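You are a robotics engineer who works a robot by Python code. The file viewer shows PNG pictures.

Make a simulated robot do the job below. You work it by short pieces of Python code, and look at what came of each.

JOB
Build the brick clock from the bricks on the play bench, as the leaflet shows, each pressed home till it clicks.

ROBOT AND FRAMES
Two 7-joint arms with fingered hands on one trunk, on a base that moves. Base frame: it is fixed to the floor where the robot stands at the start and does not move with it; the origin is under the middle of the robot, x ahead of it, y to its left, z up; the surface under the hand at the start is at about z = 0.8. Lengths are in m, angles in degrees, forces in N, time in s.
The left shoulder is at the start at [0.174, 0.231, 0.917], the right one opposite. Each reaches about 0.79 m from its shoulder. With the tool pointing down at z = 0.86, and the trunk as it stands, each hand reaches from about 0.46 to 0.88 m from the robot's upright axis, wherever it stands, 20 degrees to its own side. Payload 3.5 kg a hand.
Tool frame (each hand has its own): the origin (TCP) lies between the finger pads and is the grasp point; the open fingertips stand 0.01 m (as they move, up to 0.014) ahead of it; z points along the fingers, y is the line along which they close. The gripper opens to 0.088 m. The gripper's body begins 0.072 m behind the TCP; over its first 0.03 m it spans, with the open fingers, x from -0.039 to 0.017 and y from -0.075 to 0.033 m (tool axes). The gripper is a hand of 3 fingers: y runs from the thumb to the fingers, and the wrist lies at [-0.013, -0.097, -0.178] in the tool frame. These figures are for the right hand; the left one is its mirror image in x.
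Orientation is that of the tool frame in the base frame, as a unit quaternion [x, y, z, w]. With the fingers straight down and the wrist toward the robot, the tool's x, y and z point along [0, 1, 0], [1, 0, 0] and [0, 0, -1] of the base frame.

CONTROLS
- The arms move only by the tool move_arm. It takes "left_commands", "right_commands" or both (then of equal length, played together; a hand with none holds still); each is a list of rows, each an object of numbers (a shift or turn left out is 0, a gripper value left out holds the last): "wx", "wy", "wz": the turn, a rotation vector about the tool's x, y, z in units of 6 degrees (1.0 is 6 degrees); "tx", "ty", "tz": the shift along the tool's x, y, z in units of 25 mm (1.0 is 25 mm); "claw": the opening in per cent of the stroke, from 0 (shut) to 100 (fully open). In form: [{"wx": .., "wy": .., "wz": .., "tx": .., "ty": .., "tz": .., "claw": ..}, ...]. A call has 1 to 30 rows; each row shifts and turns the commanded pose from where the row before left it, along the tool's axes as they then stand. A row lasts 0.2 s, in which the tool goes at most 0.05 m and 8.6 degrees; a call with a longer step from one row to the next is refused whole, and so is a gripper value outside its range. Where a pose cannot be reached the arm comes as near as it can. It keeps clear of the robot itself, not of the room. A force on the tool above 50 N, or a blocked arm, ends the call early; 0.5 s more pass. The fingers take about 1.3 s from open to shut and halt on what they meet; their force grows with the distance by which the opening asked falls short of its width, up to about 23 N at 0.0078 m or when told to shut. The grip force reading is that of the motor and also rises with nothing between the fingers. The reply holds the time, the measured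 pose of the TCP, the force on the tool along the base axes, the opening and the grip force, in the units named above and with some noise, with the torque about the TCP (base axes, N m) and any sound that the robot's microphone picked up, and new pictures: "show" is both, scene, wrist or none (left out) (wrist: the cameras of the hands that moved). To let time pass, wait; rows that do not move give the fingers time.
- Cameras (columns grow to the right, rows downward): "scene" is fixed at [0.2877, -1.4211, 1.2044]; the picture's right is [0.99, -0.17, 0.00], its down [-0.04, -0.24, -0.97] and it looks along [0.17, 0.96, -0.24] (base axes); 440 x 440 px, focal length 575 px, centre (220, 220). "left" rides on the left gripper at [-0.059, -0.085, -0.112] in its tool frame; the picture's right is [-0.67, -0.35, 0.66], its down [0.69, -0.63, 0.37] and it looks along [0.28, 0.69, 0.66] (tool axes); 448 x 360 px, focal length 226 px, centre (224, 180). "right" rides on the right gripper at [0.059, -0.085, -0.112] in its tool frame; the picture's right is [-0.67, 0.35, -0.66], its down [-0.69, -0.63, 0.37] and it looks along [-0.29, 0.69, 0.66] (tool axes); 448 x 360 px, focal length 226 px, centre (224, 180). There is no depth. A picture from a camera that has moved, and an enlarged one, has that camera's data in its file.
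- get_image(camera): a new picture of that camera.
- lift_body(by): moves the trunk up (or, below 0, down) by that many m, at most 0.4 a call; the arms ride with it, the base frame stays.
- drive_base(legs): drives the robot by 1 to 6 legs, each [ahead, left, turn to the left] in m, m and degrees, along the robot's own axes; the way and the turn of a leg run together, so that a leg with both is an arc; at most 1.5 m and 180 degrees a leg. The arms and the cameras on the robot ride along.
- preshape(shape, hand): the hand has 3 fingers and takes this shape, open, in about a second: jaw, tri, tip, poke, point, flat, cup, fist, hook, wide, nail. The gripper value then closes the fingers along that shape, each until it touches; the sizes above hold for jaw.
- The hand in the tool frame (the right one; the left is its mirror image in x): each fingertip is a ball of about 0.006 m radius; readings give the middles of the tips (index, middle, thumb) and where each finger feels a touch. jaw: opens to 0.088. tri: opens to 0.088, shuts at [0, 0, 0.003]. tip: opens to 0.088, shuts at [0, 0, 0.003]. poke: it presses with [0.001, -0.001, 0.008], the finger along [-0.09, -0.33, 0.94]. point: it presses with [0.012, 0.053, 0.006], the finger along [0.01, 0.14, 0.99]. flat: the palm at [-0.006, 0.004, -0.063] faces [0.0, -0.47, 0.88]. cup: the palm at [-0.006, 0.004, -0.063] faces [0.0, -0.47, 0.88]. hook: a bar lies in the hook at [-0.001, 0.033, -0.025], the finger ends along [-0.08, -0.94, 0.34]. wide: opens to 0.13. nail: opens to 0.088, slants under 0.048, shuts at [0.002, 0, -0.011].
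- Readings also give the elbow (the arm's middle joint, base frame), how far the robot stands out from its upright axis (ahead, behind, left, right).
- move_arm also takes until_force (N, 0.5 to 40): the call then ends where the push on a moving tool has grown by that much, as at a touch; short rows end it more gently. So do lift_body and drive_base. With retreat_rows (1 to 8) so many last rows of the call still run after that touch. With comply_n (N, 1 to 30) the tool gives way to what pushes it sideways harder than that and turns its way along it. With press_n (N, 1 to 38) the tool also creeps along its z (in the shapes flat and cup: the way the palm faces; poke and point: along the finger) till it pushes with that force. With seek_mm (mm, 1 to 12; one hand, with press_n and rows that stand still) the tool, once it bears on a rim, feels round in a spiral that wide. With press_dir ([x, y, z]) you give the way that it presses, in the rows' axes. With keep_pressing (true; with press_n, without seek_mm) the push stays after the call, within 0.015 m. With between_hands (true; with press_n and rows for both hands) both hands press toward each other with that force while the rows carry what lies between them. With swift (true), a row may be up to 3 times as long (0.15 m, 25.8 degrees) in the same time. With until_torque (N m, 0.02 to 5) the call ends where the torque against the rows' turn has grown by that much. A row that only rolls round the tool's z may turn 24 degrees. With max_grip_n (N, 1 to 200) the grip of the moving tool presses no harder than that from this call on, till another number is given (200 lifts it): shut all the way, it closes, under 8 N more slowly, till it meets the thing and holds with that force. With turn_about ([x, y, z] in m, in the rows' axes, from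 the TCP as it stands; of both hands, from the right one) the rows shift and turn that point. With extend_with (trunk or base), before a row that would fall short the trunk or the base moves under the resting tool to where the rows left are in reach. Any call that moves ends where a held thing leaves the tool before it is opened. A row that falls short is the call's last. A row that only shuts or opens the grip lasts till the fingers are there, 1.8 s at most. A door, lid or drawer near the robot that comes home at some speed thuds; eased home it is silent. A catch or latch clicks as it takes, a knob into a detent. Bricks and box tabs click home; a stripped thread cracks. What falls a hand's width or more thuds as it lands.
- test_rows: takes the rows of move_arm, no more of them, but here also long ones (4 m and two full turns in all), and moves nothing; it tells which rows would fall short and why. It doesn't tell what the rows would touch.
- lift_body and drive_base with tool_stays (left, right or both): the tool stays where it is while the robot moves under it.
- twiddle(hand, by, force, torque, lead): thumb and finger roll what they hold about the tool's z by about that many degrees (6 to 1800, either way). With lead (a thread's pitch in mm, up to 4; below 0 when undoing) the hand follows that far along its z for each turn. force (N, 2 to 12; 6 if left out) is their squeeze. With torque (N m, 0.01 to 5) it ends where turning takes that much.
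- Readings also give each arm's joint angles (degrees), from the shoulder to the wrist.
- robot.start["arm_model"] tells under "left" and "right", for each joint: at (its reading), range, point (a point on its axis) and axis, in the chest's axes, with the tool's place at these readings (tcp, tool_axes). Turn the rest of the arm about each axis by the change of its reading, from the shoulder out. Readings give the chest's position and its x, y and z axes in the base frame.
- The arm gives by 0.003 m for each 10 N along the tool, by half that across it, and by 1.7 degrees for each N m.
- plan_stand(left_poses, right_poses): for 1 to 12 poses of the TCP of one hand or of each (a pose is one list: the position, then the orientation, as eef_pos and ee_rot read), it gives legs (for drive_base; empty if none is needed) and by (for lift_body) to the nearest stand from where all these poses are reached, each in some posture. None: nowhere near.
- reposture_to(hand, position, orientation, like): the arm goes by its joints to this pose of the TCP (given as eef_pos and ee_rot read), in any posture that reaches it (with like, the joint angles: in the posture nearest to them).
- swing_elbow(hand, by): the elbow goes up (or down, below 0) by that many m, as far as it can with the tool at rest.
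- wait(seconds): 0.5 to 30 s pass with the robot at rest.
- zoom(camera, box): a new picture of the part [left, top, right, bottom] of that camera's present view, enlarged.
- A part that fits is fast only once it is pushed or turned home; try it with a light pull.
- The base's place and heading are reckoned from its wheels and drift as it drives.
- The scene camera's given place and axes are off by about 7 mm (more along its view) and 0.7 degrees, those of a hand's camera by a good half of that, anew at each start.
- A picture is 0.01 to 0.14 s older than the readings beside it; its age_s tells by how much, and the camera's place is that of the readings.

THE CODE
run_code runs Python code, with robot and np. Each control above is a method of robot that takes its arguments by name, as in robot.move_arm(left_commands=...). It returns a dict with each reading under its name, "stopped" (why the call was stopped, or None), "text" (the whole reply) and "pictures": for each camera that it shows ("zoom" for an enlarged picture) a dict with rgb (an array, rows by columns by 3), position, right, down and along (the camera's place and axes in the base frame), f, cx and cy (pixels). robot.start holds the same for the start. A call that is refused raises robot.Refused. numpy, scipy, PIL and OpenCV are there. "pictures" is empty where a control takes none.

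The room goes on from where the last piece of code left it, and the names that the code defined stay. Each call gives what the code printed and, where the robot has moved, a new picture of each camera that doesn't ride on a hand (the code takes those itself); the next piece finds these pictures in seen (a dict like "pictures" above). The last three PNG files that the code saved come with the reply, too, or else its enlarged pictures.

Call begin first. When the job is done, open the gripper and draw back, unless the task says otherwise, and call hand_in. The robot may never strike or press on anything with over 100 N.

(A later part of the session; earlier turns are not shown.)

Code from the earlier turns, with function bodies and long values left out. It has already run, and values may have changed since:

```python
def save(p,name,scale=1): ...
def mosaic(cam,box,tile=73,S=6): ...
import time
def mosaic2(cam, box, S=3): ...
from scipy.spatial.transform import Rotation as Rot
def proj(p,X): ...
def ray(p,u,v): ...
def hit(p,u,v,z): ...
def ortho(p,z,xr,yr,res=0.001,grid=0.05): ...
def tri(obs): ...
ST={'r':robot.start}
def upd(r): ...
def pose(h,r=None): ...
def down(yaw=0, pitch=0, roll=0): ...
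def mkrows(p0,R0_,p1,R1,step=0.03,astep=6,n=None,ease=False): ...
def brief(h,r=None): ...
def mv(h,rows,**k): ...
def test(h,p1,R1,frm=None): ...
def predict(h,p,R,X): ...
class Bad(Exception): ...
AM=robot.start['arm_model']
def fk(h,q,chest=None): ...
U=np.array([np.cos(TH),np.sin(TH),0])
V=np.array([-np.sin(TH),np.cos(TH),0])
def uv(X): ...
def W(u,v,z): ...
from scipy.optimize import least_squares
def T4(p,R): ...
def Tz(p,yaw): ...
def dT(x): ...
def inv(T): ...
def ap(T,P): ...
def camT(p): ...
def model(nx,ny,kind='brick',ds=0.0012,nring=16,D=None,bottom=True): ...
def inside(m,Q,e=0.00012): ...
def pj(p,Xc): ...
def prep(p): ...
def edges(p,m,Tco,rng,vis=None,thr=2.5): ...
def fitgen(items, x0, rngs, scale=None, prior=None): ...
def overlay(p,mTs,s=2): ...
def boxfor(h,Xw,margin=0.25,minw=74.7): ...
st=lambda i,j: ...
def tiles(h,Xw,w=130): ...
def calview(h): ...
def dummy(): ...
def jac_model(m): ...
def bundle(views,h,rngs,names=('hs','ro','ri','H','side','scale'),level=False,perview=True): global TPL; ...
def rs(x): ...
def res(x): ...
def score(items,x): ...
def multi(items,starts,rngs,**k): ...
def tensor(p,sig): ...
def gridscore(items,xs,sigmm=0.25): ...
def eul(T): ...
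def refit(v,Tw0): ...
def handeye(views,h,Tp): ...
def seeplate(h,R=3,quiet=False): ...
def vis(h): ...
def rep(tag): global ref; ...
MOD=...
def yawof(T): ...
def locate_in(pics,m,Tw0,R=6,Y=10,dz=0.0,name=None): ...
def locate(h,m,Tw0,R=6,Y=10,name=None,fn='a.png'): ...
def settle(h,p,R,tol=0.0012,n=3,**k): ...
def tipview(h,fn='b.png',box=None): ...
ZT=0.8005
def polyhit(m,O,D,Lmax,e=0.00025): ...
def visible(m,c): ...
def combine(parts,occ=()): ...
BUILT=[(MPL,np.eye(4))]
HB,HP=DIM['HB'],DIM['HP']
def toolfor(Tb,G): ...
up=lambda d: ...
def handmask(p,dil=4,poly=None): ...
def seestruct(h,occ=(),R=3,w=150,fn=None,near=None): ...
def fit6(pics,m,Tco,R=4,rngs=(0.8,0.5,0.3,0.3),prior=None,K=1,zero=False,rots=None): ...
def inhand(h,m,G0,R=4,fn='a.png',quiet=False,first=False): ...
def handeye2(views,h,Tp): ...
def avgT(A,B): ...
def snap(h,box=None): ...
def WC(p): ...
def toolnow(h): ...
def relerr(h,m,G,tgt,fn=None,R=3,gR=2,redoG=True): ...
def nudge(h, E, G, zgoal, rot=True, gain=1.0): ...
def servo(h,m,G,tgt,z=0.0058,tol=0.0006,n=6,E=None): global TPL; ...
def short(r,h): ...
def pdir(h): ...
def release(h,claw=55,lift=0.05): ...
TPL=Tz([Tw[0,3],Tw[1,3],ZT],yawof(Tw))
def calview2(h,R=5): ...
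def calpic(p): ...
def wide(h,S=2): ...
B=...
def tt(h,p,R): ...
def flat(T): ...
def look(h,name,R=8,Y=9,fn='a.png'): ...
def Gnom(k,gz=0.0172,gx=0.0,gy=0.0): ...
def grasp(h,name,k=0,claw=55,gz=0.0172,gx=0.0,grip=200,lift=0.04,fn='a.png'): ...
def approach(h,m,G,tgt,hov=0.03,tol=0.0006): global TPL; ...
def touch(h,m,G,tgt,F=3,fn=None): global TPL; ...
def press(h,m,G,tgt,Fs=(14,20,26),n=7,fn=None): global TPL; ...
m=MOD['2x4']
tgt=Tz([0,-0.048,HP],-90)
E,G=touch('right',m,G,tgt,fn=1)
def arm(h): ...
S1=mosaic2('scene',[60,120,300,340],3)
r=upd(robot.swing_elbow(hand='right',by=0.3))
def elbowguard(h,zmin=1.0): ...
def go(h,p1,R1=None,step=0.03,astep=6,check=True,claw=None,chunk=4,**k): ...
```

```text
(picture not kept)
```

```python
E,G=approach('right',m,G,tgt,hov=0.018)
E,G=touch('right',m,G,tgt)
if np.hypot(*E[:2,3])<0.0006 and E[2,3]<0.0038:
    ok,E,G=press('right',m,G,tgt,Fs=(14,20,26));print(ok)
arm('right');dummy()
```

```text
err mm [-1.   1.8 16.3] ypr [ 0.92  1.16 -0.4 ] | G [ 1.5 -1.9 17.6] inl 0.95/323 | plate [0.4191 0.023  0.8005] [11.11 -0.19  0.08] inl 0.96/2120
err mm [-0.2  0.6 10.5] ypr [ 0.43 -0.17  0.12] | G [ 1.5 -1.9 17.6] inl 0.00/0 | plate [0.4187 0.0229 0.8017] [11.11 -0.15  0.08] inl 0.97/1996
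err mm [0.  0.2 5.3] ypr [ 0.43 -0.18  0.1 ] | G [ 1.5 -1.9 17.6] inl 0.00/0 | plate [0.4189 0.0226 0.8007] [11.06 -0.15  0.11] inl 0.96/1912
right t=166.0 [ 0.4295 -0.0259  0.8273] ypr [10.7 -1.  -1. ] F [-0.6, 0.8, 0.6] op 0.0564 gf 23.0 stop: stopped in row 5 (right hand): the force on the tool changed by as much as was asked; the commanded pose now lies on the row's line, as far along as the tool got 
err mm [-0.  -0.1  3.3] ypr [ 0.04 -0.38  0.06] | G [ 1.  -2.  17.5] inl 0.93/321 | plate [0.4183 0.0218 0.8003] [11.19 -0.23 -0.01] inl 0.97/1868
right t=167.6 [ 0.428  -0.0252  0.8282] ypr [10.7 -1.  -0.8] F [-1.4, -1.1, 14.5] op 0.0562 gf 23.1 stop: None 
err mm [-0.  -0.   2.9] ypr [ 0.11  0.04 -0.07] | G [ 0.5 -2.6 16.3] inl 0.93/303 | plate [0.417  0.0223 0.8013] [11.2  -0.21  0.07] inl 0.98/1854
right t=169.3 [ 0.4299 -0.0249  0.8222] ypr [10.7 -1.  -0.7] F [0.6, -2.2, 19.3] op 0.0562 gf 23.5 stop: None ['heard: click']
err mm [-0.  -0.  -0.1] ypr [ 0.06 -0.04 -0.08] | G [ 0.2 -2.5 15.7] inl 0.91/293 | plate [0.4191 0.0222 0.7999] [11.23 -0.2   0.1 ] inl 0.98/1785
True
right [106.1, 51.4, -110.3, 137.0, 65.4, -92.8, 151.1] elbow uv [ 0.3734 -0.3536  1.1522] j5 [ 0.3678 -0.2731  1.1001] j6 [ 0.3124 -0.1158  1.0002] j7 [ 0.3465 -0.1167  0.957 ]
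at 169 s; pictures: scene, a.png
```

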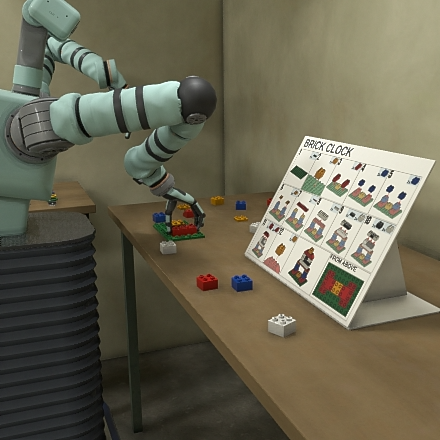

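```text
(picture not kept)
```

```python
def release(h,claw=55,lift=0.05):
    r=upd(robot.wait(seconds=0.5));f=np.array(r[h+'_mean force'])
    if f[2]>3:
        d=pose(h)[1].inv().apply(np.array([f[0]*0.00015,f[1]*0.00015,(f[2]-1.5)*0.0003]))/0.025;mv(h,[dict(tx=float(d[0]),ty=float(d[1]),tz=float(d[2])),{}])
    r=mv(h,[dict(claw=claw)]);brief(h)
    d=-np.array(pdir(h))/0.025;row=lambda s:dict(tx=float(d[0]*s),ty=float(d[1]*s),tz=float(d[2]*s))
    n=int(np.ceil((lift-0.018)/0.016));mv(h,[row(0.006)]*3+[row((lift-0.018)/n)]*n);brief(h)
def done(h,m,tgt,fn='a.png'):
    global TPL
    BUILT.append((m,tgt));upd(robot.wait(seconds=0.5))
    Tw,inf=seestruct(h,fn=fn);print('plate',Tw[:3,3],eul(Tw),'inl %.2f'%inf['inl']);TPL=flat(Tw)
release('right',claw=92);done('right',m,tgt,fn=None)
go('right',W(0.45,-0.18,1.0),down(11));go('left',W(0.50,0.2,1.0),down(11))
r=upd(robot.lift_body(by=-0.17,tool_stays='both'));brief('right');brief('left');arm('right');arm('left');print(r['trunk travel left (down, up)'],r['stands out'],r['chest position'])
for n,h,yw in(('redB','left',7),('redB','left',-83),('blueC','left',7),('white26','left',10),('white26','right',10),('black22','right',30),('black22','left',-60)):
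    print(n,end=' ');tt(h,B[n][1][:3,3]+[0,0,0.017],down(yw))
dummy()
```

```text
right t=172.8 [ 0.4299 -0.0256  0.8245] ypr [10.9 -0.9 -0.9] F [0.2, 0.4, -0.6] op 0.0803 gf 0.0 stop: None 
right t=174.3 [ 0.43   -0.0259  0.8704] ypr [10.4 -0.9 -0.9] F [0.4, -0.2, -0.3] op 0.08 gf 0.0 stop: None 
plate [0.4181 0.0213 0.8002] [11.75 -0.19  0.08] inl 0.93
right t=181.8 [ 0.4749 -0.0917  1.0034] ypr [11.   0.1  0.2] F [-0.8, 0.1, 0.2] op 0.08 gf 0.1 stop: None 
left t=181.8 [0.4537 0.2904 1.0005] ypr [11.  -0.1  0.2] F [0.3, 0.1, 0.3] op 0.0878 gf 0.0 stop: None 
right [170.6, 87.4, -78.9, 123.0, 154.2, -125.9, 117.2] elbow uv [ 0.2978 -0.4497  1.0657] j5 [ 0.3241 -0.3756  1.1204] j6 [ 0.3469 -0.1936  1.1849] j7 [ 0.3802 -0.1934  1.141 ]
left [170.6, 87.4, -87.7, 116.7, 143.4, -117.4, 103.1] elbow uv [0.2978 0.4523 1.0614] j5 [0.3408 0.3848 1.1166] j6 [0.3978 0.211  1.1826] j7 [0.4313 0.2113 1.139 ]
[-0.003, 0.452] [0.565, 0.257, 0.515, 0.516] [0.1259, 0.0252, 0.8877]
redB left [0.742 0.248 0.818] every row is in reach
redB left [0.742 0.248 0.818] left hand would fall short: row 12 (row 12: the arm is stretched; short by 0.025 m and 7.0 degrees; no clear posture reaches the last pose from here; it does with the base 0.1 m ahead and 0.0 to the left; it does with the tool turned by [4.0, -30.0, 0.0] degrees about the base axes; with extend_with the robot looks for a place f
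blueC left [0.82  0.192 0.818] left hand would fall short: row 11 (row 11: the arm is stretched; short by 0.009 m and 0.0 degrees; no clear posture reaches the last pose from here; it does with the base 0.1 m ahead and 0.0 to the left; it does with the tool turned by [4.0, -30.0, 0.0] degrees about the base axes; with extend_with the robot looks for a place f
white26 left [0.822 0.089 0.818] left hand would fall short: row 11, 12 (row 11: the arm would meet the robot's body; short by 0.004 m and 0.0 degrees; no clear posture reaches the last pose from here; it does with the base 0.1 m ahead and 0.0 to the left; it does with the tool turned by [5.0, -30.0, 0.0] degrees about the base axes; with extend_with the robot 
white26 right [0.822 0.089 0.818] every row is in reach
black22 right [ 0.835 -0.147  0.818] every row is in reach
black22 left [ 0.835 -0.147  0.818] left hand would fall short: row 12, 13, 14, 15, 16 (row 12: the arm would meet the robot's body; short by 0.025 m and 3.0 degrees; no clear posture reaches the last pose from here; it does with the base 0.141 m ahead and -0.141 to the left; with extend_with the robot looks for a place from which the rows are in reach)
at 182 s; pictures: scene, a.png
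```

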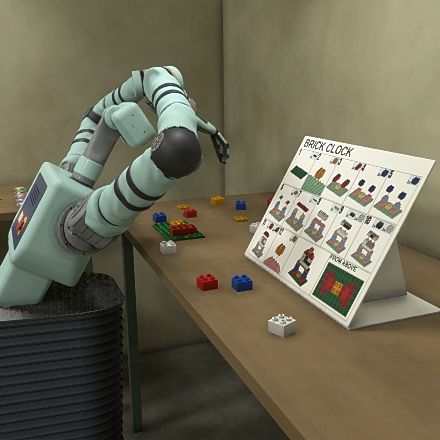

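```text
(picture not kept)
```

```python
def hover(h,name,k=0,claw=55,z=0.06,R=8,Y=9,fn='a.png',pitch=0):
    p,Rr=toolfor(B[name][1],Gnom(k))
    go(h,p+[0,0,z],Rr,claw=claw);brief(h);arm(h);return look(h,name,R,Y,fn)
hover('left','redB')
look('left','blueC',fn='b.png')
```

```text
left t=185.5 [0.7414 0.2478 0.8746] ypr [ 7.   0.5 -0.2] F [-0.3, 0.1, 0.2] op 0.0475 gf 0.1 stop: None 
left [132.4, 48.3, -73.1, 63.8, 104.3, -92.7, 69.6] elbow uv [0.4628 0.3011 0.9743] j5 [0.5478 0.2576 1.0058] j6 [0.6763 0.121  1.0572] j7 [0.7092 0.1186 1.0132]
loc redB [0.744  0.2489 0.7999] uv [0.7778 0.1024] yaw 8.7 n 447 inl 0.86
loc blueC [0.8203 0.193  0.8008] uv [0.842  0.0329] yaw 9.3 n 286 inl 0.81
at 186 s; pictures: scene, a.png, b.png
```

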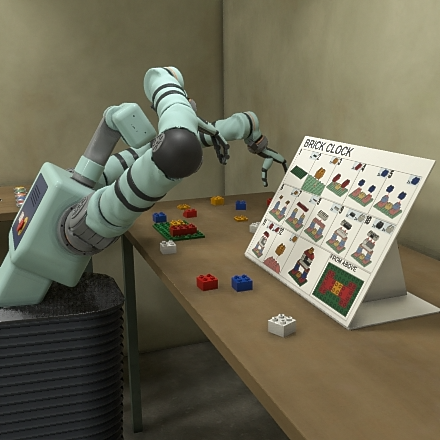

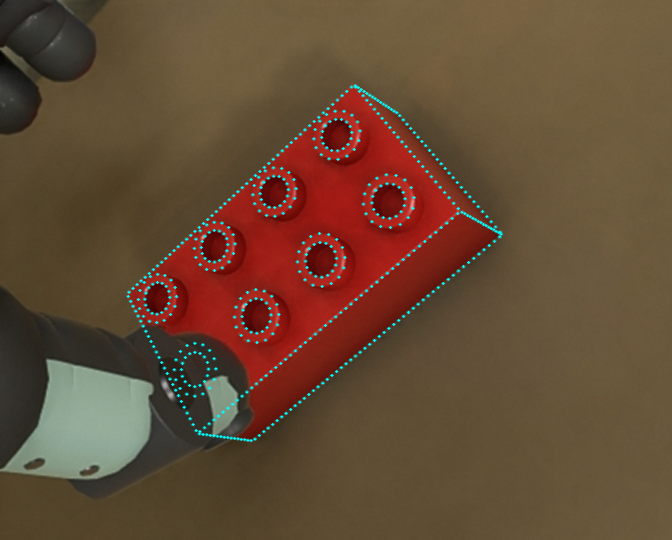

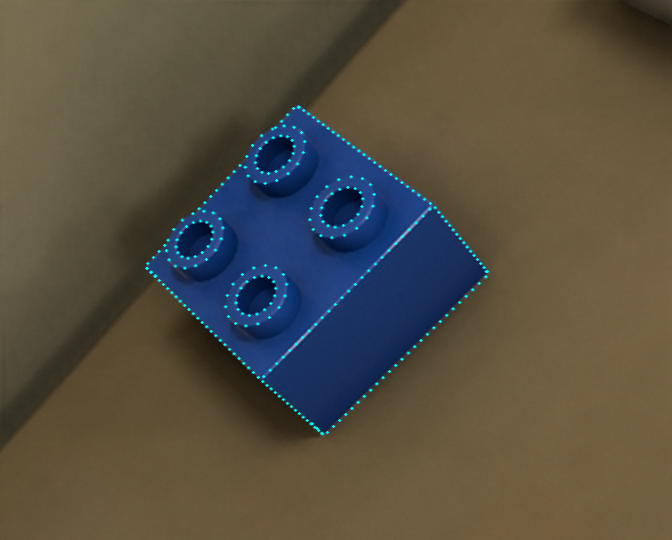

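```python
G=grasp('left','redB',k=0,claw=55,lift=0.06);arm('left')
for u_,v_ in((0.40,0.22),(0.42,0.25),(0.57,0.09)):
    tt('left',*toolfor(Tz(W(u_,v_,ZT),-79),G))
```

```text
loc redB [0.744  0.2489 0.8005] uv [0.7778 0.1024] yaw 8.7 n 423 inl 0.83
loc redB [0.744  0.2489 0.8005] uv [0.7778 0.1024] yaw 8.7 n 326 inl 0.83
loc redB [0.7444 0.2487 0.8005] uv [0.7782 0.1021] yaw 8.8 n 304 inl 0.87
left t=193.6 [0.7456 0.2476 0.8167] ypr [ 8.8 -0.1  0.2] F [-0.4, 0.2, 0.1] op 0.0218 gf 23.3 stop: None 
left t=196.3 [0.746  0.2488 0.875 ] ypr [ 8.8 -0.1  0.2] F [0.2, -0.5, 0.2] op 0.0215 gf 23.1 stop: None 
    left_mean force: [0.08, -0.1, -0.32] | left_ft_torque: [0.01, 0.04, -0.01] | left_fingertips: [[-0.0065, 0.0173, 0.0028], [0.0095, 0.018, 0.0033], [-0.0003, -0.0214, 0.0026]] | left_touch: [[-0.006, 0.0131, 0.003], [0.0097, 0.0144, 0.0027], [-0.0004, -0.017, 0.0019]]
inhand [ 0.4 -1.2 16.8] rot [ 0.89 -0.07 -0.2 ] n 320 inl 0.97 score 231
left [132.3, 47.2, -72.4, 62.4, 102.8, -93.6, 71.1] elbow uv [0.4676 0.2984 0.9775] j5 [0.5494 0.2527 1.0053] j6 [0.6783 0.1171 1.0582] j7 [0.7118 0.1159 1.0146]
left [0.35  0.291 0.817] every row is in reach
left [0.364 0.324 0.817] every row is in reach
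left [0.542 0.196 0.817] every row is in reach
at 196 s; pictures: scene, a.png
```

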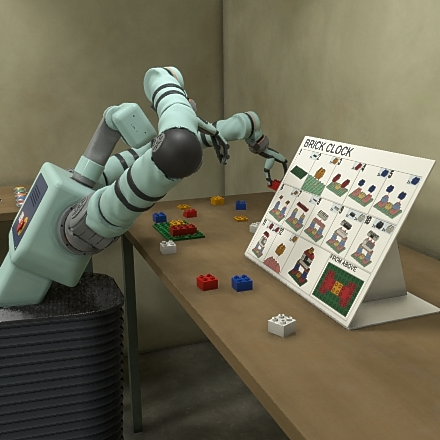

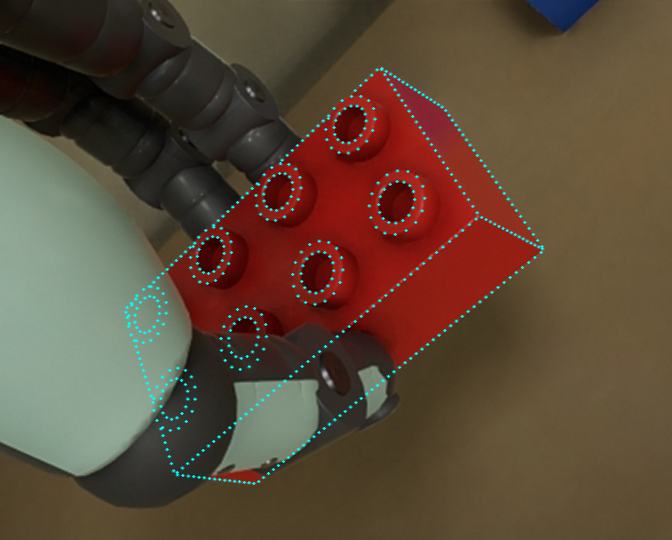

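```python
def elbowguard(h,zmin=1.02):
    z=ST['r'][h+'_elbow'][2];zc=ST['r']['chest position'][2]
    if z<min(zmin,zc+0.06):
        r=upd(robot.swing_elbow(hand=h,by=0.12));print('elbow up',h,z,'->',r[h+'_elbow'][2],r['stopped'])
def setdown(h,name,G,Tb,claw=55,z=0.06,lift=0.06):
    go(h,*toolfor(up(z)@Tb,G));arm(h)
    go(h,*toolfor(up(0.008)@Tb,G),step=0.012)
    d=np.array(pdir(h))*0.05
    r=mv(h,[dict(tx=float(d[0]),ty=float(d[1]),tz=float(d[2]))]*11,until_force=2.5);brief(h);arm(h)
    if not r['stopped']: raise Bad('no touch')
    B[name][1]=flat(toolnow(h)@G)
    release(h,claw=claw,lift=lift)
go('left',W(0.58,0.19,0.90),down(-25));arm('left')
setdown('left','redB',G,Tz(W(0.40,0.22,ZT),-79));look('left','redB',R=3,Y=3)
```

```text
left [123.1, 87.6, -57.9, 112.6, 127.6, -89.7, 49.8] elbow uv [0.3456 0.474  0.9777] j5 [0.4116 0.4144 1.0192] j6 [0.5043 0.2561 1.0837] j7 [0.5312 0.2368 1.0398]
Traceback (most recent call last):
  File "code56", line 15, in <module>
    setdown('left','redB',G,Tz(W(0.40,0.22,ZT),-79));look('left','redB',R=3,Y=3)
    ~~~~~~~^^^^^^^^^^^^^^^^^^^^^^^^^^^^^^^^^^^^^^^^^
  File "code56", line 7, in setdown
    go(h,*toolfor(up(z)@Tb,G));arm(h)
    ~~^^^^^^^^^^^^^^^^^^^^^^^^
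  File "code51", line 16, in go
    raise Bad('NOT REACHABLE '+t['text'])
Bad: NOT REACHABLE left hand would fall short: row 7 (row 7: joint 1, 5 at its end (1 is at the shoulder); short by 0.013 m and 4.0 degrees; another posture of the arm reaches the last pose; with extend_with the robot looks for a place from which the rows are in reach)
left fingertips at the last pose, as now bent (base frame): [[0.349, 0.274, 0.873], [0.364, 0.276, 0.874], [0.347, 0.312, 0.875]]
at 199 s; pictures: scene
```

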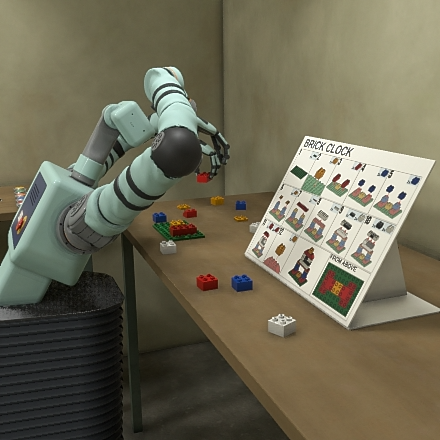

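```python
setdown('left','redB',G,Tz(W(0.583,0.075,ZT),-79));look('left','redB',R=3,Y=3)
for pt in(0,-10,-15,-20):
    tt('left',B['blueC'][1][:3,3]+[0,0,0.017],down(9.3,pt))
```

```text
elbow up left 0.9428 -> 1.043 None
left [149.7, 68.3, -99.5, 94.2, 162.4, -72.5, -22.0] elbow uv [0.3948 0.3867 1.043 ] j5 [0.4718 0.3259 1.0583] j6 [0.5881 0.1702 1.0614] j7 [0.5891 0.1374 1.0173]
left t=207.6 [0.5581 0.1822 0.8173] ypr [-78.    0.    0.1] F [0.2, 1.0, -0.3] op 0.0216 gf 22.9 stop: stopped in row 11 (left hand): the force on the tool changed by as much as was asked; the commanded pose now lies on the row's line, as far along as the tool got 
left [139.7, 69.2, -94.8, 99.7, 152.5, -65.5, -21.8] elbow uv [0.4099 0.3952 1.0075] j5 [0.4832 0.3324 1.0117] j6 [0.5887 0.1696 0.9994] j7 [0.5896 0.1367 0.9554]
left t=209.6 [0.5588 0.1835 0.8162] ypr [-78.    0.    0.1] F [0.3, 0.2, 0.2] op 0.0499 gf 0.0 stop: None 
left t=211.2 [0.5586 0.1835 0.875 ] ypr [-78.    0.    0.1] F [-0.3, -1.2, 0.1] op 0.0499 gf 0.0 stop: None 
loc redB [0.5565 0.1848 0.8003] uv [0.5816 0.0752] yaw -78.4 n 449 inl 0.96
left [0.82  0.193 0.818] left hand would fall short: row 11 (row 11: the arm is stretched; short by 0.009 m and 3.0 degrees; no clear posture reaches the last pose from here; it does with the base 0.1 m ahead and 0.0 to the left; it does with the tool turned by [5.0, -30.0, 0.0] degrees about the base axes; with extend_with the robot looks for a place f
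left [0.82  0.193 0.818] every row is in reach
left [0.82  0.193 0.818] every row is in reach
left [0.82  0.193 0.818] every row is in reach
at 212 s; pictures: scene, a.png
```

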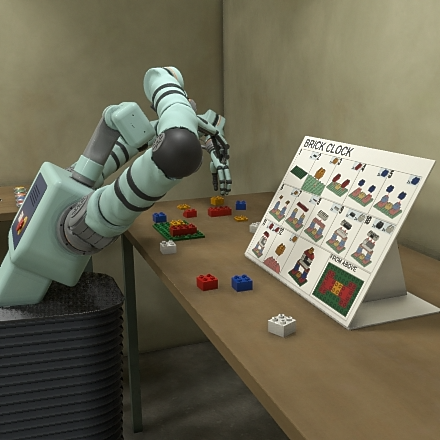

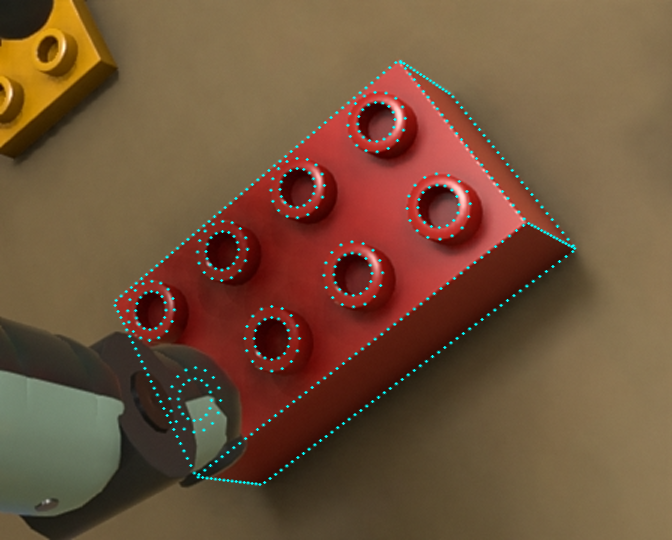

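```python
def Gnom(k,gz=0.0172,gx=0.0,gy=0.0,pitch=0,roll=0):
    return T4([gx,gy,0],np.eye(3))@inv(T4([0,0,gz],down(90*k,pitch,roll)))
def grasp(h,name,k=0,claw=55,gz=0.0172,gx=0.0,grip=200,lift=0.04,fn='a.png',pitch=0,roll=0):
    m=MOD[B[name][0]];G0=Gnom(k,gz,gx,0,pitch,roll)
    p,R=toolfor(B[name][1],G0)
    go(h,p+[0,0,0.032],R,claw=claw,step=0.02);mv(h,[dict(claw=claw)])
    T,inf=look(h,name,R=3,Y=3,fn=None)
    if inf['inl']<0.7: raise Bad('poor fit')
    p,R=toolfor(B[name][1],G0)
    if np.linalg.norm((p-pose(h)[0])[:2])>0.003: go(h,p+[0,0,0.028],R,step=0.006,check=False)
    r=go(h,p,R,step=0.006,until_force=6)
    if r['stopped']: short(r,h);raise Bad('touched on the way down')
    for i in range(2):
        T,inf=look(h,name,R=2,Y=2,fn=None);Gm=inv(toolnow(h))@T;d=Gm[:3,3]-G0[:3,3]
        if inf['inl']<0.7 or abs(d).max()<0.0011: break
        mv(h,[dict(tx=float(d[0]/.025),ty=float(d[1]/.025),tz=float(np.clip(d[2],-.002,.002)/.025)),{}])
    r=mv(h,[dict(claw=0)],max_grip_n=grip);upd(robot.wait(seconds=0.5));brief(h);arm(h)
    p,R=pose(h);go(h,p+[0,0,0.012],R,step=0.005,check=False);go(h,p+[0,0,lift],R,step=0.012,check=False);r=upd(robot.wait(seconds=0.5));short(r,h)
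    G,inf=inhand(h,m,G0,first=True,fn=fn)
    return G
go('left',W(0.66,0.07,0.90),down(9,-8),claw=52);arm('left')
go('left',W(0.82,0.035,0.875),down(9,-8));arm('left')
G=grasp('left','blueC',claw=52,gz=0.0150,pitch=-8,lift=0.04)
```

```text
left [154.8, 60.3, -97.3, 101.4, 105.3, -85.0, 99.2] elbow uv [0.4062 0.3464 1.0609] j5 [0.4623 0.2662 1.0758] j6 [0.5338 0.0856 1.0674] j7 [0.573  0.0842 1.0289]
left [140.1, 32.8, -89.6, 44.0, 102.9, -75.8, 65.6] elbow uv [0.4694 0.2161 0.9911] j5 [0.5544 0.1758 1.0169] j6 [0.699  0.0491 1.0458] j7 [0.7379 0.048  1.0069]
loc blueC [0.8203 0.193  0.8005] uv [0.842  0.0329] yaw 9.3 n 284 inl 0.70
Traceback (most recent call last):
  File "code58", line 24, in <module>
    G=grasp('left','blueC',claw=52,gz=0.0150,pitch=-8,lift=0.04)
  File "code58", line 9, in grasp
    if inf['inl']<0.7: raise Bad('poor fit')
                       ^^^^^^^^^^^^^^^^^^^^^
Bad: poor fit
at 221 s; pictures: scene, 1096_zoom.png
```

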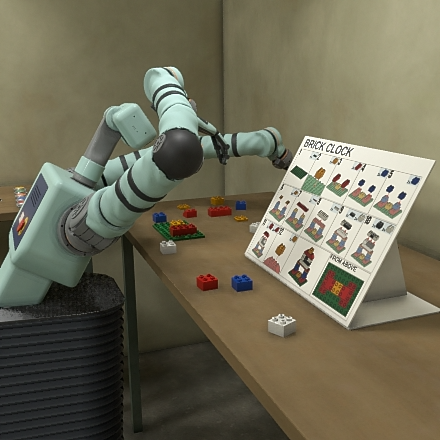

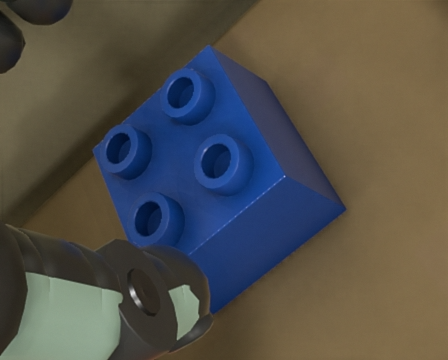

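```python
def fitgen(items,x0,rngs,scale=None,prior=None):
    x=np.array(x0,float)
    if scale is None: scale=[1e-3]*3+[0.02]*3
    for rg in rngs:
        E=[]
        for p,m,f in items:
            T=f(x); pxmm=p['f']/np.linalg.norm(T[:3,3])*1e-3
            E.append(edges(p,m,T,max(1.5,rg*pxmm))+(pxmm,))
        def res(d):
            o=[]
            for (p,m,f),(i,q,n,w,pxmm) in zip(items,E):
                o.append(((pj(p,ap(f(x+d),m['P'][i]))-q)*n).sum(1)/pxmm*w)
            if prior is not None: o.append(prior(x+d))
            return np.concatenate(o)
        so=least_squares(res,np.zeros(len(x)),loss='cauchy',f_scale=max(0.1,rg/4),x_scale=scale,max_nfev=15)
        x=x+so.x
    r_=res(0*x)
    return x,dict(n=len(r_),med=float(np.median(abs(r_))),inl=float((abs(r_)<0.2).mean()),E=E)
look('left','blueC',R=3,Y=3,fn='b.png')
G=grasp('left','blueC',claw=52,gz=0.0150,pitch=-8,lift=0.04)
```

```text
loc blueC [0.8207 0.1935 0.7999] uv [0.8425 0.0333] yaw 9.4 n 285 inl 0.94
loc blueC [0.8208 0.1923 0.7996] uv [0.8424 0.0321] yaw 9.5 n 282 inl 0.93
loc blueC [0.8215 0.1922 0.8002] uv [0.8431 0.0319] yaw 9.3 n 203 inl 0.91
left t=226.9 [0.8205 0.1916 0.8168] ypr [ 9.1 -8.1  1.2] F [0.1, 0.0, -0.2] op 0.022 gf 23.0 stop: None 
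left [135.7, 31.0, -94.0, 43.2, 99.4, -67.0, 65.0] elbow uv [0.4772 0.2142 0.9637] j5 [0.5677 0.1715 0.9779] j6 [0.7173 0.0473 0.9836] j7 [0.7565 0.0461 0.9451]
left t=229.4 [0.8187 0.1888 0.8556] ypr [ 9.1 -8.1  1.2] F [-0.1, -0.9, 0.4] op 0.0212 gf 23.5 stop: None 
    left_mean force: [-0.17, -0.03, -0.01] | left_ft_torque: [0.02, 0.0, -0.01] | left_fingertips: [[-0.0061, 0.0172, 0.0035], [0.0086, 0.0182, 0.0028], [-0.0021, -0.0205, 0.0013]] | left_touch: [[-0.0055, 0.0136, 0.0023], [0.0082, 0.0143, 0.0032], [-0.0014, -0.0175, 0.0034]]
inhand [-1.1 -2.9 15.3] rot [ 0.11 -1.23  5.5 ] n 226 inl 0.96 score 158
at 229 s; pictures: scene, b.png, a.png
```

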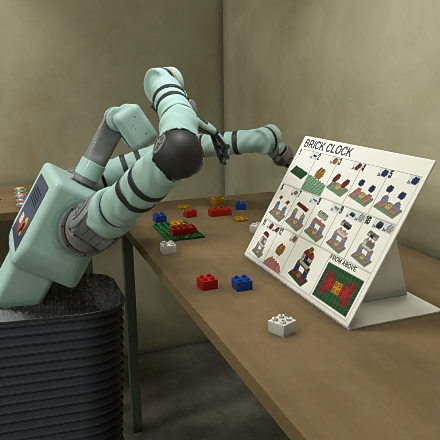

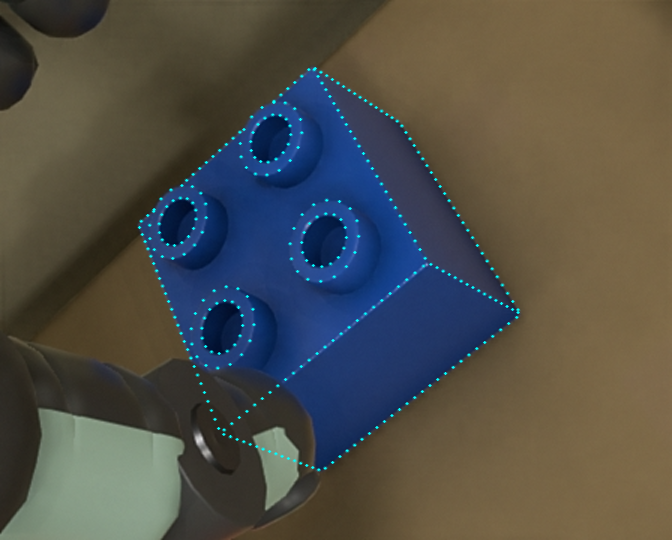

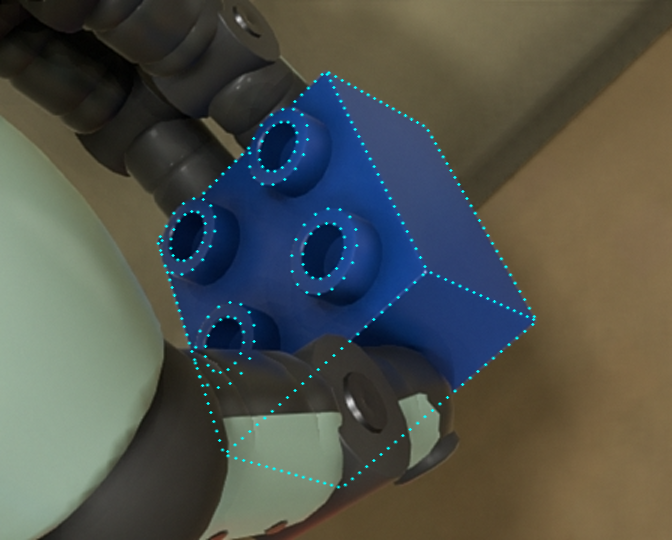

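```python
go('left',W(0.76,0.03,0.875),pose('left')[1])
setdown('left','blueC',G,Tz(W(0.705,0.02,ZT),11),z=0.05);look('left','blueC',R=3,Y=3,fn=None)
go('left',W(0.55,0.22,1.0),down(11));arm('left')
# obstacle points (bench frame) : leaflet board and its stand
LP=np.array([[0.496+(0.645-0.496)*s+dd,v_,0.803+(1.072-0.803)*s] for s in np.linspace(0,1,32) for v_ in np.linspace(-0.316,-0.74,43) for dd in(0,0.008)]
   +[[u_,v_,0.803+(0.97-0.803)*s] for v_ in(-0.385,-0.67) for s in np.linspace(0,1,15) for u_ in np.linspace(0.496+0.09*s,0.68-0.09*s,8)])
LPW=LP[:,:1]*U+LP[:,1:2]*V+LP[:,2:]*[0,0,1]
def segd(P,a,b):
    d=b-a;t=np.clip((P-a)@d/(d@d+1e-12),0,1);return np.linalg.norm(P-a-t[:,None]*d,axis=1).min()
def caps(h,q,chest=None):
    tcp,Rm,pt,ax=fk(h,q,chest);s=1 if h=='right' else -1;tl=lambda x,y,z:tcp+Rm@np.array([s*x,y,z])
    return dict(upper=(pt[1],pt[3],0.062),fore=(pt[3],pt[5],0.052),wrist=(pt[5],pt[6],0.05),flange=(pt[6],tl(-0.013,-0.055,-0.115),0.045),palm=(tl(-0.01,-0.05,-0.11),tl(0,0.025,-0.06),0.025),
                cam=(tl(0.059,-0.085,-0.112),tl(0.04,-0.09,-0.13),0.022),fing=(tl(0,0.035,-0.055),tl(0,0.033,0),0.014),thumb=(tl(0,-0.04,-0.07),tl(0,-0.032,0),0.012))
def clear(h,q=None,chest=None,P=None):
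    c=caps(h,q if q is not None else ST['r'][h+'_joint angles'],chest)
    lf={k:segd(LPW if P is None else P,a,b)-r_ for k,(a,b,r_) in c.items()}
    wl={k:0.903-max(a@U,b@U)-r_ for k,(a,b,r_) in c.items()}
    k=min(lf,key=lf.get);k2=min(wl,key=wl.get);return (k,round(lf[k],3)),(k2,round(wl[k2],3))
def arm(h):
    r=ST['r'];o=fk(h,r[h+'_joint angles']);print('  ',h,r[h+'_joint angles'],'elbow',uv(r[h+'_elbow']).round(3),'j6',uv(o[2][5]).round(3),'leaflet/wall %s %.3f %s %.3f'%sum(clear(h),()))
go('right',W(0.6,-0.10,0.95),down(10,-4),claw=52);arm('right')
go('right',W(0.72,-0.07,0.90),down(10,-4));arm('right')
look('right','white26')
```

```text
left [148.2, 46.2, -96.7, 84.5, 104.0, -84.8, 97.4] elbow uv [0.4436 0.2794 1.0416] j5 [0.5063 0.2035 1.0498] j6 [0.5887 0.0279 1.0368] j7 [0.6262 0.0292 0.9966]
left t=235.7 [0.6887 0.156  0.816 ] ypr [11.1 -4.9  2.2] F [0.4, -0.1, -0.2] op 0.0211 gf 23.4 stop: stopped in row 10 (left hand): the force on the tool changed by as much as was asked; the commanded pose now lies on the row's line, as far along as the tool got 
left [144.8, 46.3, -99.5, 88.9, 98.0, -80.2, 101.7] elbow uv [0.451  0.2815 1.0243] j5 [0.5117 0.2067 1.0231] j6 [0.5875 0.0309 0.9889] j7 [0.6247 0.0319 0.9485]
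left t=237.6 [0.6887 0.156  0.8161] ypr [11.1 -4.9  2.2] F [-0.6, -0.3, 1.4] op 0.0473 gf 0.0 stop: None 
left t=239.3 [0.6876 0.1568 0.8746] ypr [11.1 -4.9  2.2] F [0.1, -0.1, -0.6] op 0.0478 gf 0.0 stop: None 
loc blueC [0.6873 0.1554 0.8008] uv [0.7044 0.0214] yaw 10.3 n 318 inl 1.00
left [155.5, 86.8, -76.4, 109.8, 136.9, -117.6, 96.5] elbow uv [0.3243 0.4547 1.0416] j5 [0.3738 0.393  1.0965] j6 [0.4455 0.2312 1.177 ] j7 [0.4793 0.231  1.1336]
   right [144.6, 66.0, -70.8, 107.0, 122.2, -116.8, 112.3] elbow [ 0.409 -0.373  1.038] j6 [ 0.483 -0.11   1.125] leaflet/wall upper 0.125 fing 0.263
   right [132.9, 51.7, -68.8, 82.3, 102.5, -105.4, 93.8] elbow [ 0.46  -0.315  0.986] j6 [ 0.606 -0.082  1.076] leaflet/wall upper 0.057 fing 0.140
loc white26 [0.8261 0.0886 0.7997] uv [ 0.8278 -0.0707] yaw 10.6 n 636 inl 0.81
at 249 s; pictures: scene, a.png
```

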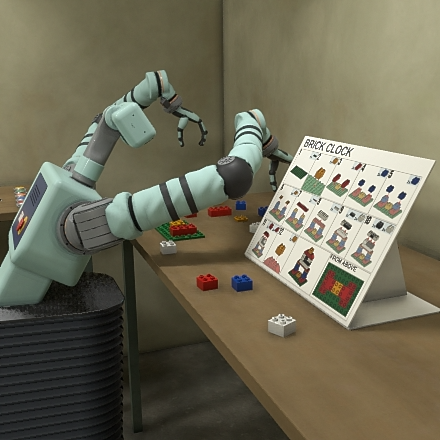

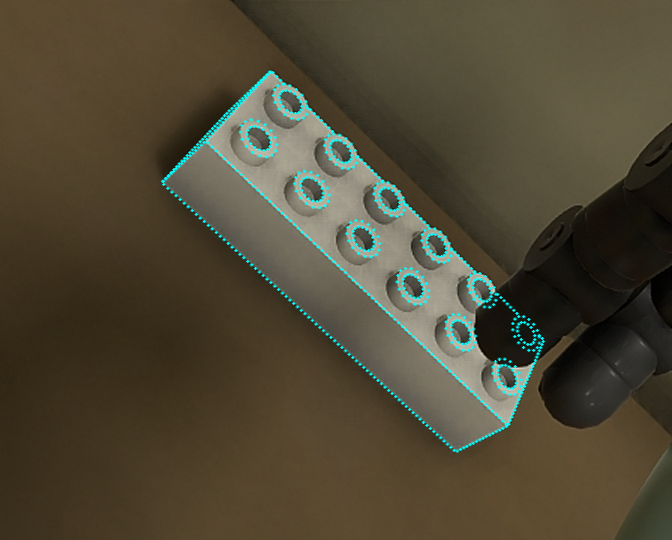

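```python
upd(robot.swing_elbow(hand='right',by=0.05));arm('right')
go('right',W(0.80,-0.07,0.875),down(10.6,-4));arm('right')
assert clear('right')[0][1]>0.04
G=grasp('right','white26',claw=52,gz=0.016,pitch=-4,lift=0.04)
```

```text
right [143.9, 53.7, -88.2, 82.5, 106.7, -90.7, 90.5] elbow [ 0.441 -0.314  1.035] j6 [ 0.607 -0.083  1.075] leaflet/wall fore 0.088 fing 0.139
   right [136.8, 41.6, -84.4, 55.6, 102.1, -83.1, 71.7] elbow [ 0.469 -0.262  0.993] j6 [ 0.69  -0.081  1.051] leaflet/wall upper 0.066 fing 0.056
loc white26 [0.826  0.0877 0.8   ] uv [ 0.8275 -0.0715] yaw 10.7 n 509 inl 0.84
loc white26 [0.8261 0.0871 0.8005] uv [ 0.8276 -0.0721] yaw 10.7 n 400 inl 0.82
loc white26 [0.8258 0.0874 0.8008] uv [ 0.8273 -0.0718] yaw 10.7 n 393 inl 0.85
right t=258.6 [0.8263 0.0872 0.8164] ypr [11.  -3.9  0.6] F [-0.4, 0.2, 0.6] op 0.0242 gf 22.3 stop: None 
   right [130.7, 38.4, -84.3, 50.7, 96.5, -76.1, 67.9] elbow [ 0.477 -0.25   0.961] j6 [ 0.715 -0.084  0.992] leaflet/wall upper 0.049 fing 0.031
right t=261.1 [0.8269 0.0877 0.8566] ypr [11.  -3.9  0.6] F [-0.2, -0.8, -0.3] op 0.024 gf 22.8 stop: None 
    right_mean force: [0.19, -0.03, -0.2] | right_ft_torque: [0.01, 0.0, 0.0] | right_fingertips: [[0.0057, 0.0186, 0.0037], [-0.0093, 0.0193, 0.0031], [0.0001, -0.0186, 0.0018]] | right_touch: [[0.0064, 0.0156, 0.0032], [-0.0086, 0.0162, 0.0033], [-0.0006, -0.0158, 0.0025]]
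inhand [ 0.5 -0.8 15.9] rot [-0.8   0.53  3.12] n 415 inl 0.89 score 333
at 261 s; pictures: scene, a.png
```

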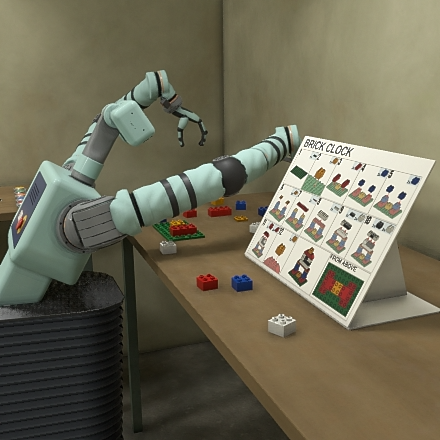

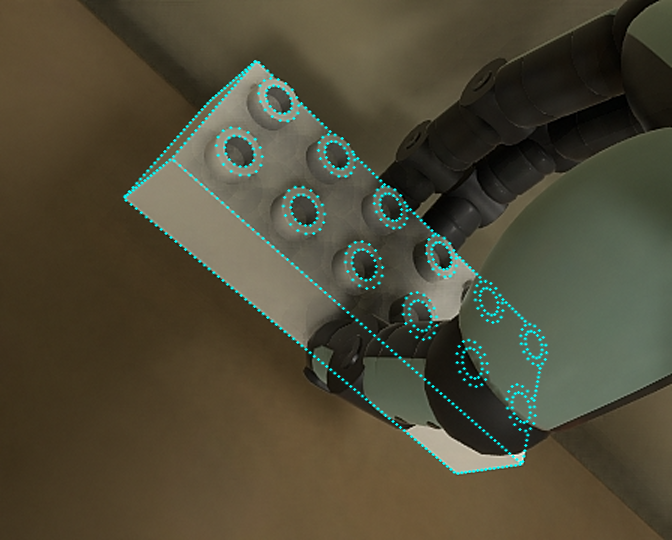

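```python
go('right',W(0.76,-0.07,0.875),pose('right')[1]);arm('right')
setdown('right','white26',G,Tz(W(0.695,-0.07,ZT),11),z=0.05);look('right','white26',R=3,Y=3,fn=None)
look('right','rp',fn='b.png');look('right','black22',R=10,Y=21)
```

```text
right [138.4, 49.6, -85.9, 73.4, 102.3, -86.3, 82.8] elbow [ 0.456 -0.299  1.014] j6 [ 0.642 -0.083  1.053] leaflet/wall fore 0.071 fing 0.104
   right [145.5, 56.1, -92.3, 92.0, 105.6, -89.0, 97.0] elbow [ 0.435 -0.326  1.03 ] j6 [ 0.582 -0.078  1.043] leaflet/wall fore 0.089 fing 0.166
right t=267.4 [0.6967 0.0637 0.8159] ypr [10.2 -3.2 -0.1] F [0.3, 0.0, 0.7] op 0.0239 gf 23.5 stop: stopped in row 9 (right hand): the force on the tool changed by as much as was asked; the commanded pose now lies on the row's line, as far along as the tool got 
   right [140.5, 56.3, -93.5, 95.8, 98.6, -85.1, 100.3] elbow [ 0.443 -0.333  1.009] j6 [ 0.584 -0.08   0.992] leaflet/wall fore 0.069 fing 0.164
right t=270.0 [0.6975 0.0643 0.8153] ypr [10.1 -3.2 -0.1] F [0.5, 0.3, -0.3] op 0.0489 gf 0.0 stop: None 
right t=271.6 [0.6965 0.0639 0.8766] ypr [10.  -3.2 -0.1] F [-1.1, 0.5, -0.1] op 0.0489 gf 0.0 stop: None 
loc white26 [0.697  0.0641 0.801 ] uv [ 0.6964 -0.07  ] yaw 10.7 n 557 inl 0.91
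loc rp [ 0.7404 -0.0663  0.7997] uv [ 0.7142 -0.2064] yaw 12.9 n 624 inl 0.64
loc black22 [ 0.841  -0.1439  0.7999] uv [ 0.7981 -0.3017] yaw 28.3 n 316 inl 0.77
at 273 s; pictures: scene, b.png, a.png
```

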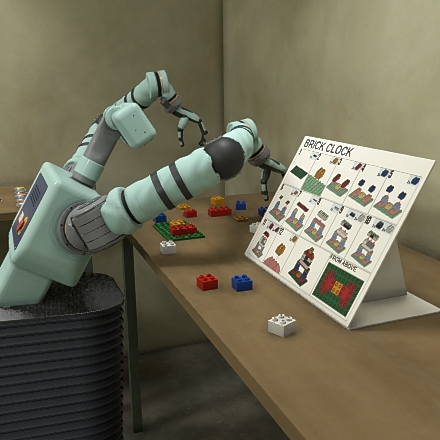

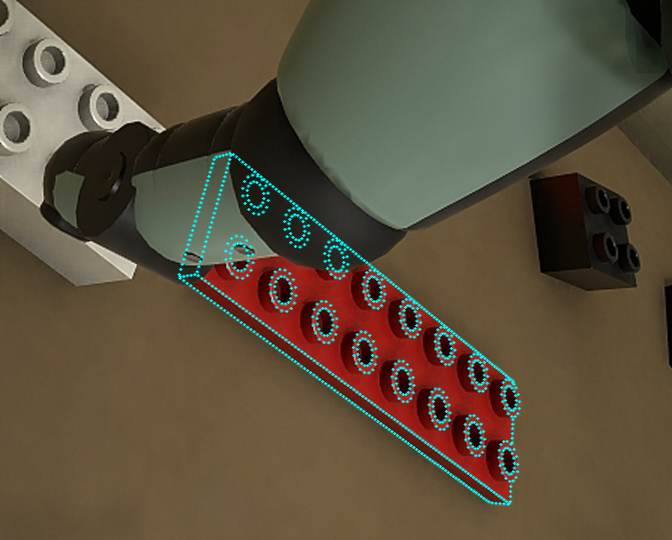

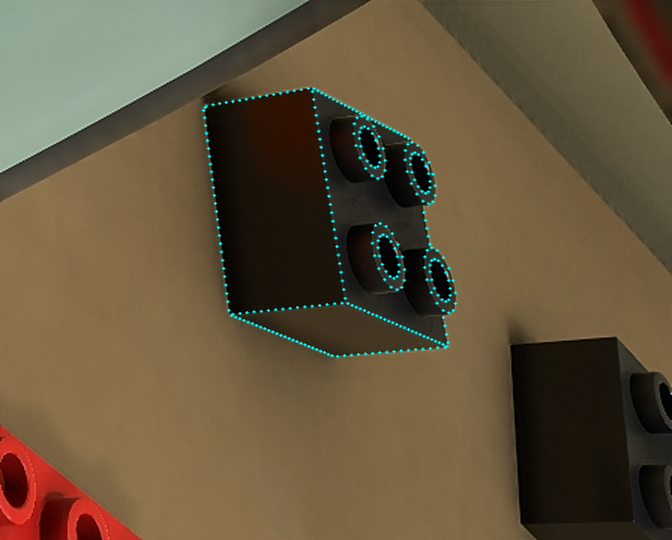

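```python
go('right',W(0.55,-0.15,1.0),down(11));arm('right')
r=ST['r'];print(r['robot x, y, heading'],r['chest position'],r['chest axes'],r['trunk travel left (down, up)'])
def rod(a,t):
    c,s=np.cos(t),np.sin(t);x,y,z=a;C=1-c
    return np.array([[c+x*x*C,x*y*C-z*s,x*z*C+y*s],[y*x*C+z*s,c+y*y*C,y*z*C-x*s],[z*x*C-y*s,z*y*C+x*s,c+z*z*C]])
AMn={h:dict(ax=[np.array(a)/np.linalg.norm(a) for a in AM[h]['axis']],pt=np.array(AM[h]['point']),at=np.array(AM[h]['at']),tcp=np.array(AM[h]['tcp']),TA=np.array(AM[h]['tool_axes']).T,rng=np.array(AM[h]['range'])) for h in AM}
def fk(h,q,chest=None):
    m=AMn[h]; r=ST['r']
    cp,cA=chest if chest is not None else (np.array(r['chest position']),np.array(r['chest axes']))
    R=cA.T.copy();t=cp.copy();pts=[];dq=np.radians(np.asarray(q)-m['at'])
    for i in range(7):
        p=m['pt'][i];pts.append(R@p+t);Ri=rod(m['ax'][i],dq[i]);t=t+R@(p-Ri@p);R=R@Ri
    return R@m['tcp']+t,R@m['TA'],np.array(pts),None
def chestat(u0,v0,head,fw,z,tilt):
    Rz=Rot.from_euler('z',head,degrees=True);Rm=(Rz*Rot.from_euler('y',tilt,degrees=True)).as_matrix()
    return W(u0,v0,z)+Rz.apply([fw,0,0]),Rm.T
cA=np.array(r['chest axes']);LOW=(np.hypot(r['chest position'][0]+0.0014,r['chest position'][1]-0.0017),r['chest position'][2],np.degrees(np.arcsin(-cA[0,2])));print(LOW)
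LPs=LPW[(np.arange(len(LPW))%3==0)|(LP[:,1]>-0.32)|(LP[:,1]<-0.735)]
def clearvec(h,q,chest):
    c=caps(h,q,chest);o=[]
    for k,(a,b,r_) in c.items():
        o.append(segd(LPs,a,b)-r_)
        o.append(0.903-max(a@U,b@U)-r_+(0.03 if k in('fing','thumb') else 0.01))
        if k not in('fing','thumb'): o.append(min(a[2],b[2])-r_-(0.80 if k in('upper','palm') else 0.815)+0.02)
    return np.array(o)
def search(h,name,k,v0s,u0=0.0,fixv=None,head=11.4,want=0.05,nst=3,trunk=None,seed=0):
    Tb=B[name][1];rng=AMn[h]['rng'];out=[];rs=np.random.RandomState(seed);trunk=trunk or LOW
    def res(x):
        ch=chestat(u0,x[7]/100 if fixv is None else fixv,head,*trunk);tcp,Rm,pt,_=fk(h,x[:7],ch)
        Rt=down(yawof(Tb)+90*k,x[8],x[9]).as_matrix();D=Rt.T@Rm
        return np.r_[(tcp-Tb[:3,3]-[0,0,0.016])*1000,(D-np.eye(3)).ravel()*100,np.maximum(0,want-clearvec(h,x[:7],ch))*100,x[8]*0.12,x[9]*0.04,np.maximum(0,25-x[3])*0.2]
    lo=np.r_[rng[:,0]+6,-120,-20,-45];hi=np.r_[rng[:,1]-6,6,20,45]
    for v0 in v0s:
        for s in range(nst):
            x0=np.clip(np.r_[[130,40,-80,50,100,-80,60]+rs.randn(7)*[15,15,30,10,40,20,80]*(s>0),v0*100,0,0],lo+1,hi-1)
            so=least_squares(res,x0,bounds=(lo,hi),max_nfev=60);out.append((so.cost,so.x))
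    c,x=min(out,key=lambda a:a[0]);v0=x[7]/100 if fixv is None else fixv;ch=chestat(u0,v0,head,*trunk);f=res(x)
    print(h,name,'k',k,'cost %.1f'%c,'poserr %.1f'%np.linalg.norm(f[:3]),'v0 %.3f'%v0,'pitch/roll',x[8:].round(0),'q',x[:7].round(0),'clr %.3f'%clearvec(h,x[:7],ch).min(),clear(h,x[:7],ch),'elbow',uv(fk(h,x[:7],ch)[2][3]).round(2))
    return x
t0=time.time()
for h,k,v in(('right',0,0),('right',-1,0),('left',0,-0.4),('left',-1,-0.4)):
    search(h,'black22',k,[v],nst=2)
for h,k,v in(('right',0,0),('right',-1,0),('left',0,-0.4),('left',-1,-0.4)):
    search(h,'black24',k,[v],nst=2)
print(time.time()-t0);dummy()
```

```text
right [157.2, 76.0, -76.4, 107.1, 138.1, -119.9, 106.7] elbow [ 0.357 -0.412  1.061] j6 [ 0.449 -0.165  1.182] leaflet/wall palm 0.150 palm 0.307
[-0.0014, 0.0017, 11.4] [0.1257, 0.0248, 0.8856] [[0.8416, 0.1674, -0.5134], [-0.1953, 0.9808, -0.0002], [0.5035, 0.1004, 0.8581]] [-0.002, 0.452]
(np.float64(0.12918211950575825), 0.8856, np.float64(30.890568606023724))
right black22 k 0 cost 49.1 poserr 0.6 v0 -0.186 pitch/roll [ 2. 17.] q [125.  52. -77.  53. 123. -71.  37.] clr -0.045 (('fore', np.float64(-0.05)), ('palm', np.float64(0.049))) elbow [ 0.47 -0.51  0.94]
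right black22 k -1 cost 0.0 poserr 0.0 v0 0.060 pitch/roll [-1. -1.] q [ 140.   43. -138.   31.  139.  -97.  110.] clr 0.048 (('fore', np.float64(0.05)), ('cam', np.float64(0.051))) elbow [ 0.47 -0.22  0.98]
left black22 k 0 cost 0.5 poserr 0.0 v0 -0.313 pitch/roll [  2. -24.] q [ 143.   38. -110.   61.  111.  -56.   98.] clr 0.048 (('fore', np.float64(0.048)), ('fing', np.float64(0.059))) elbow [ 0.46 -0.07  1.01]
left black22 k -1 cost 0.2 poserr 0.0 v0 -0.358 pitch/roll [-0.  9.] q [132.  32. -90.  25. 154. -81. -34.] clr 0.045 (('fore', np.float64(0.087)), ('flange', np.float64(0.081))) elbow [ 0.48 -0.14  0.95]
right black24 k 0 cost 45.2 poserr 0.4 v0 -0.187 pitch/roll [ 8. 10.] q [125.  59. -78.  55. 116. -82.  54.] clr -0.044 (('fore', np.float64(-0.051)), ('palm', np.float64(0.048))) elbow [ 0.46 -0.55  0.95]
right black24 k -1 cost 45.7 poserr 0.3 v0 -0.066 pitch/roll [10. 13.] q [ 128.   54.  -85.   41.  111. -116.  148.] clr -0.044 (('fore', np.float64(-0.051)), ('cam', np.float64(0.051))) elbow [ 0.47 -0.4   0.95]
left black24 k 0 cost 1.7 poserr 0.0 v0 -0.304 pitch/roll [  0. -43.] q [130.  28. -89.  47. 113. -40.  72.] clr 0.045 (('fore', np.float64(0.047)), ('palm', np.float64(0.055))) elbow [ 0.48 -0.1   0.94]
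left black24 k -1 cost 1.8 poserr 0.1 v0 -0.372 pitch/roll [-11.  25.] q [125.  31. -71.  39. 137. -62. -54.] clr 0.043 (('fore', np.float64(0.044)), ('fing', np.float64(0.092))) elbow [ 0.49 -0.15  0.92]
17.007854461669922
at 275 s; pictures: scene, a.png
```

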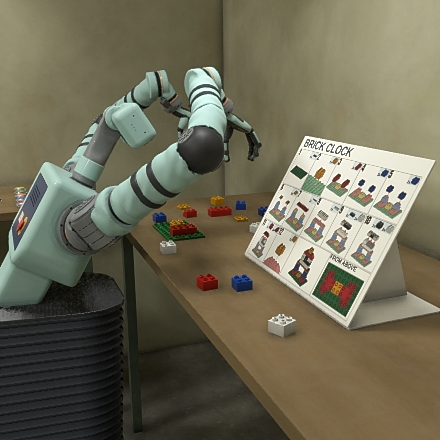

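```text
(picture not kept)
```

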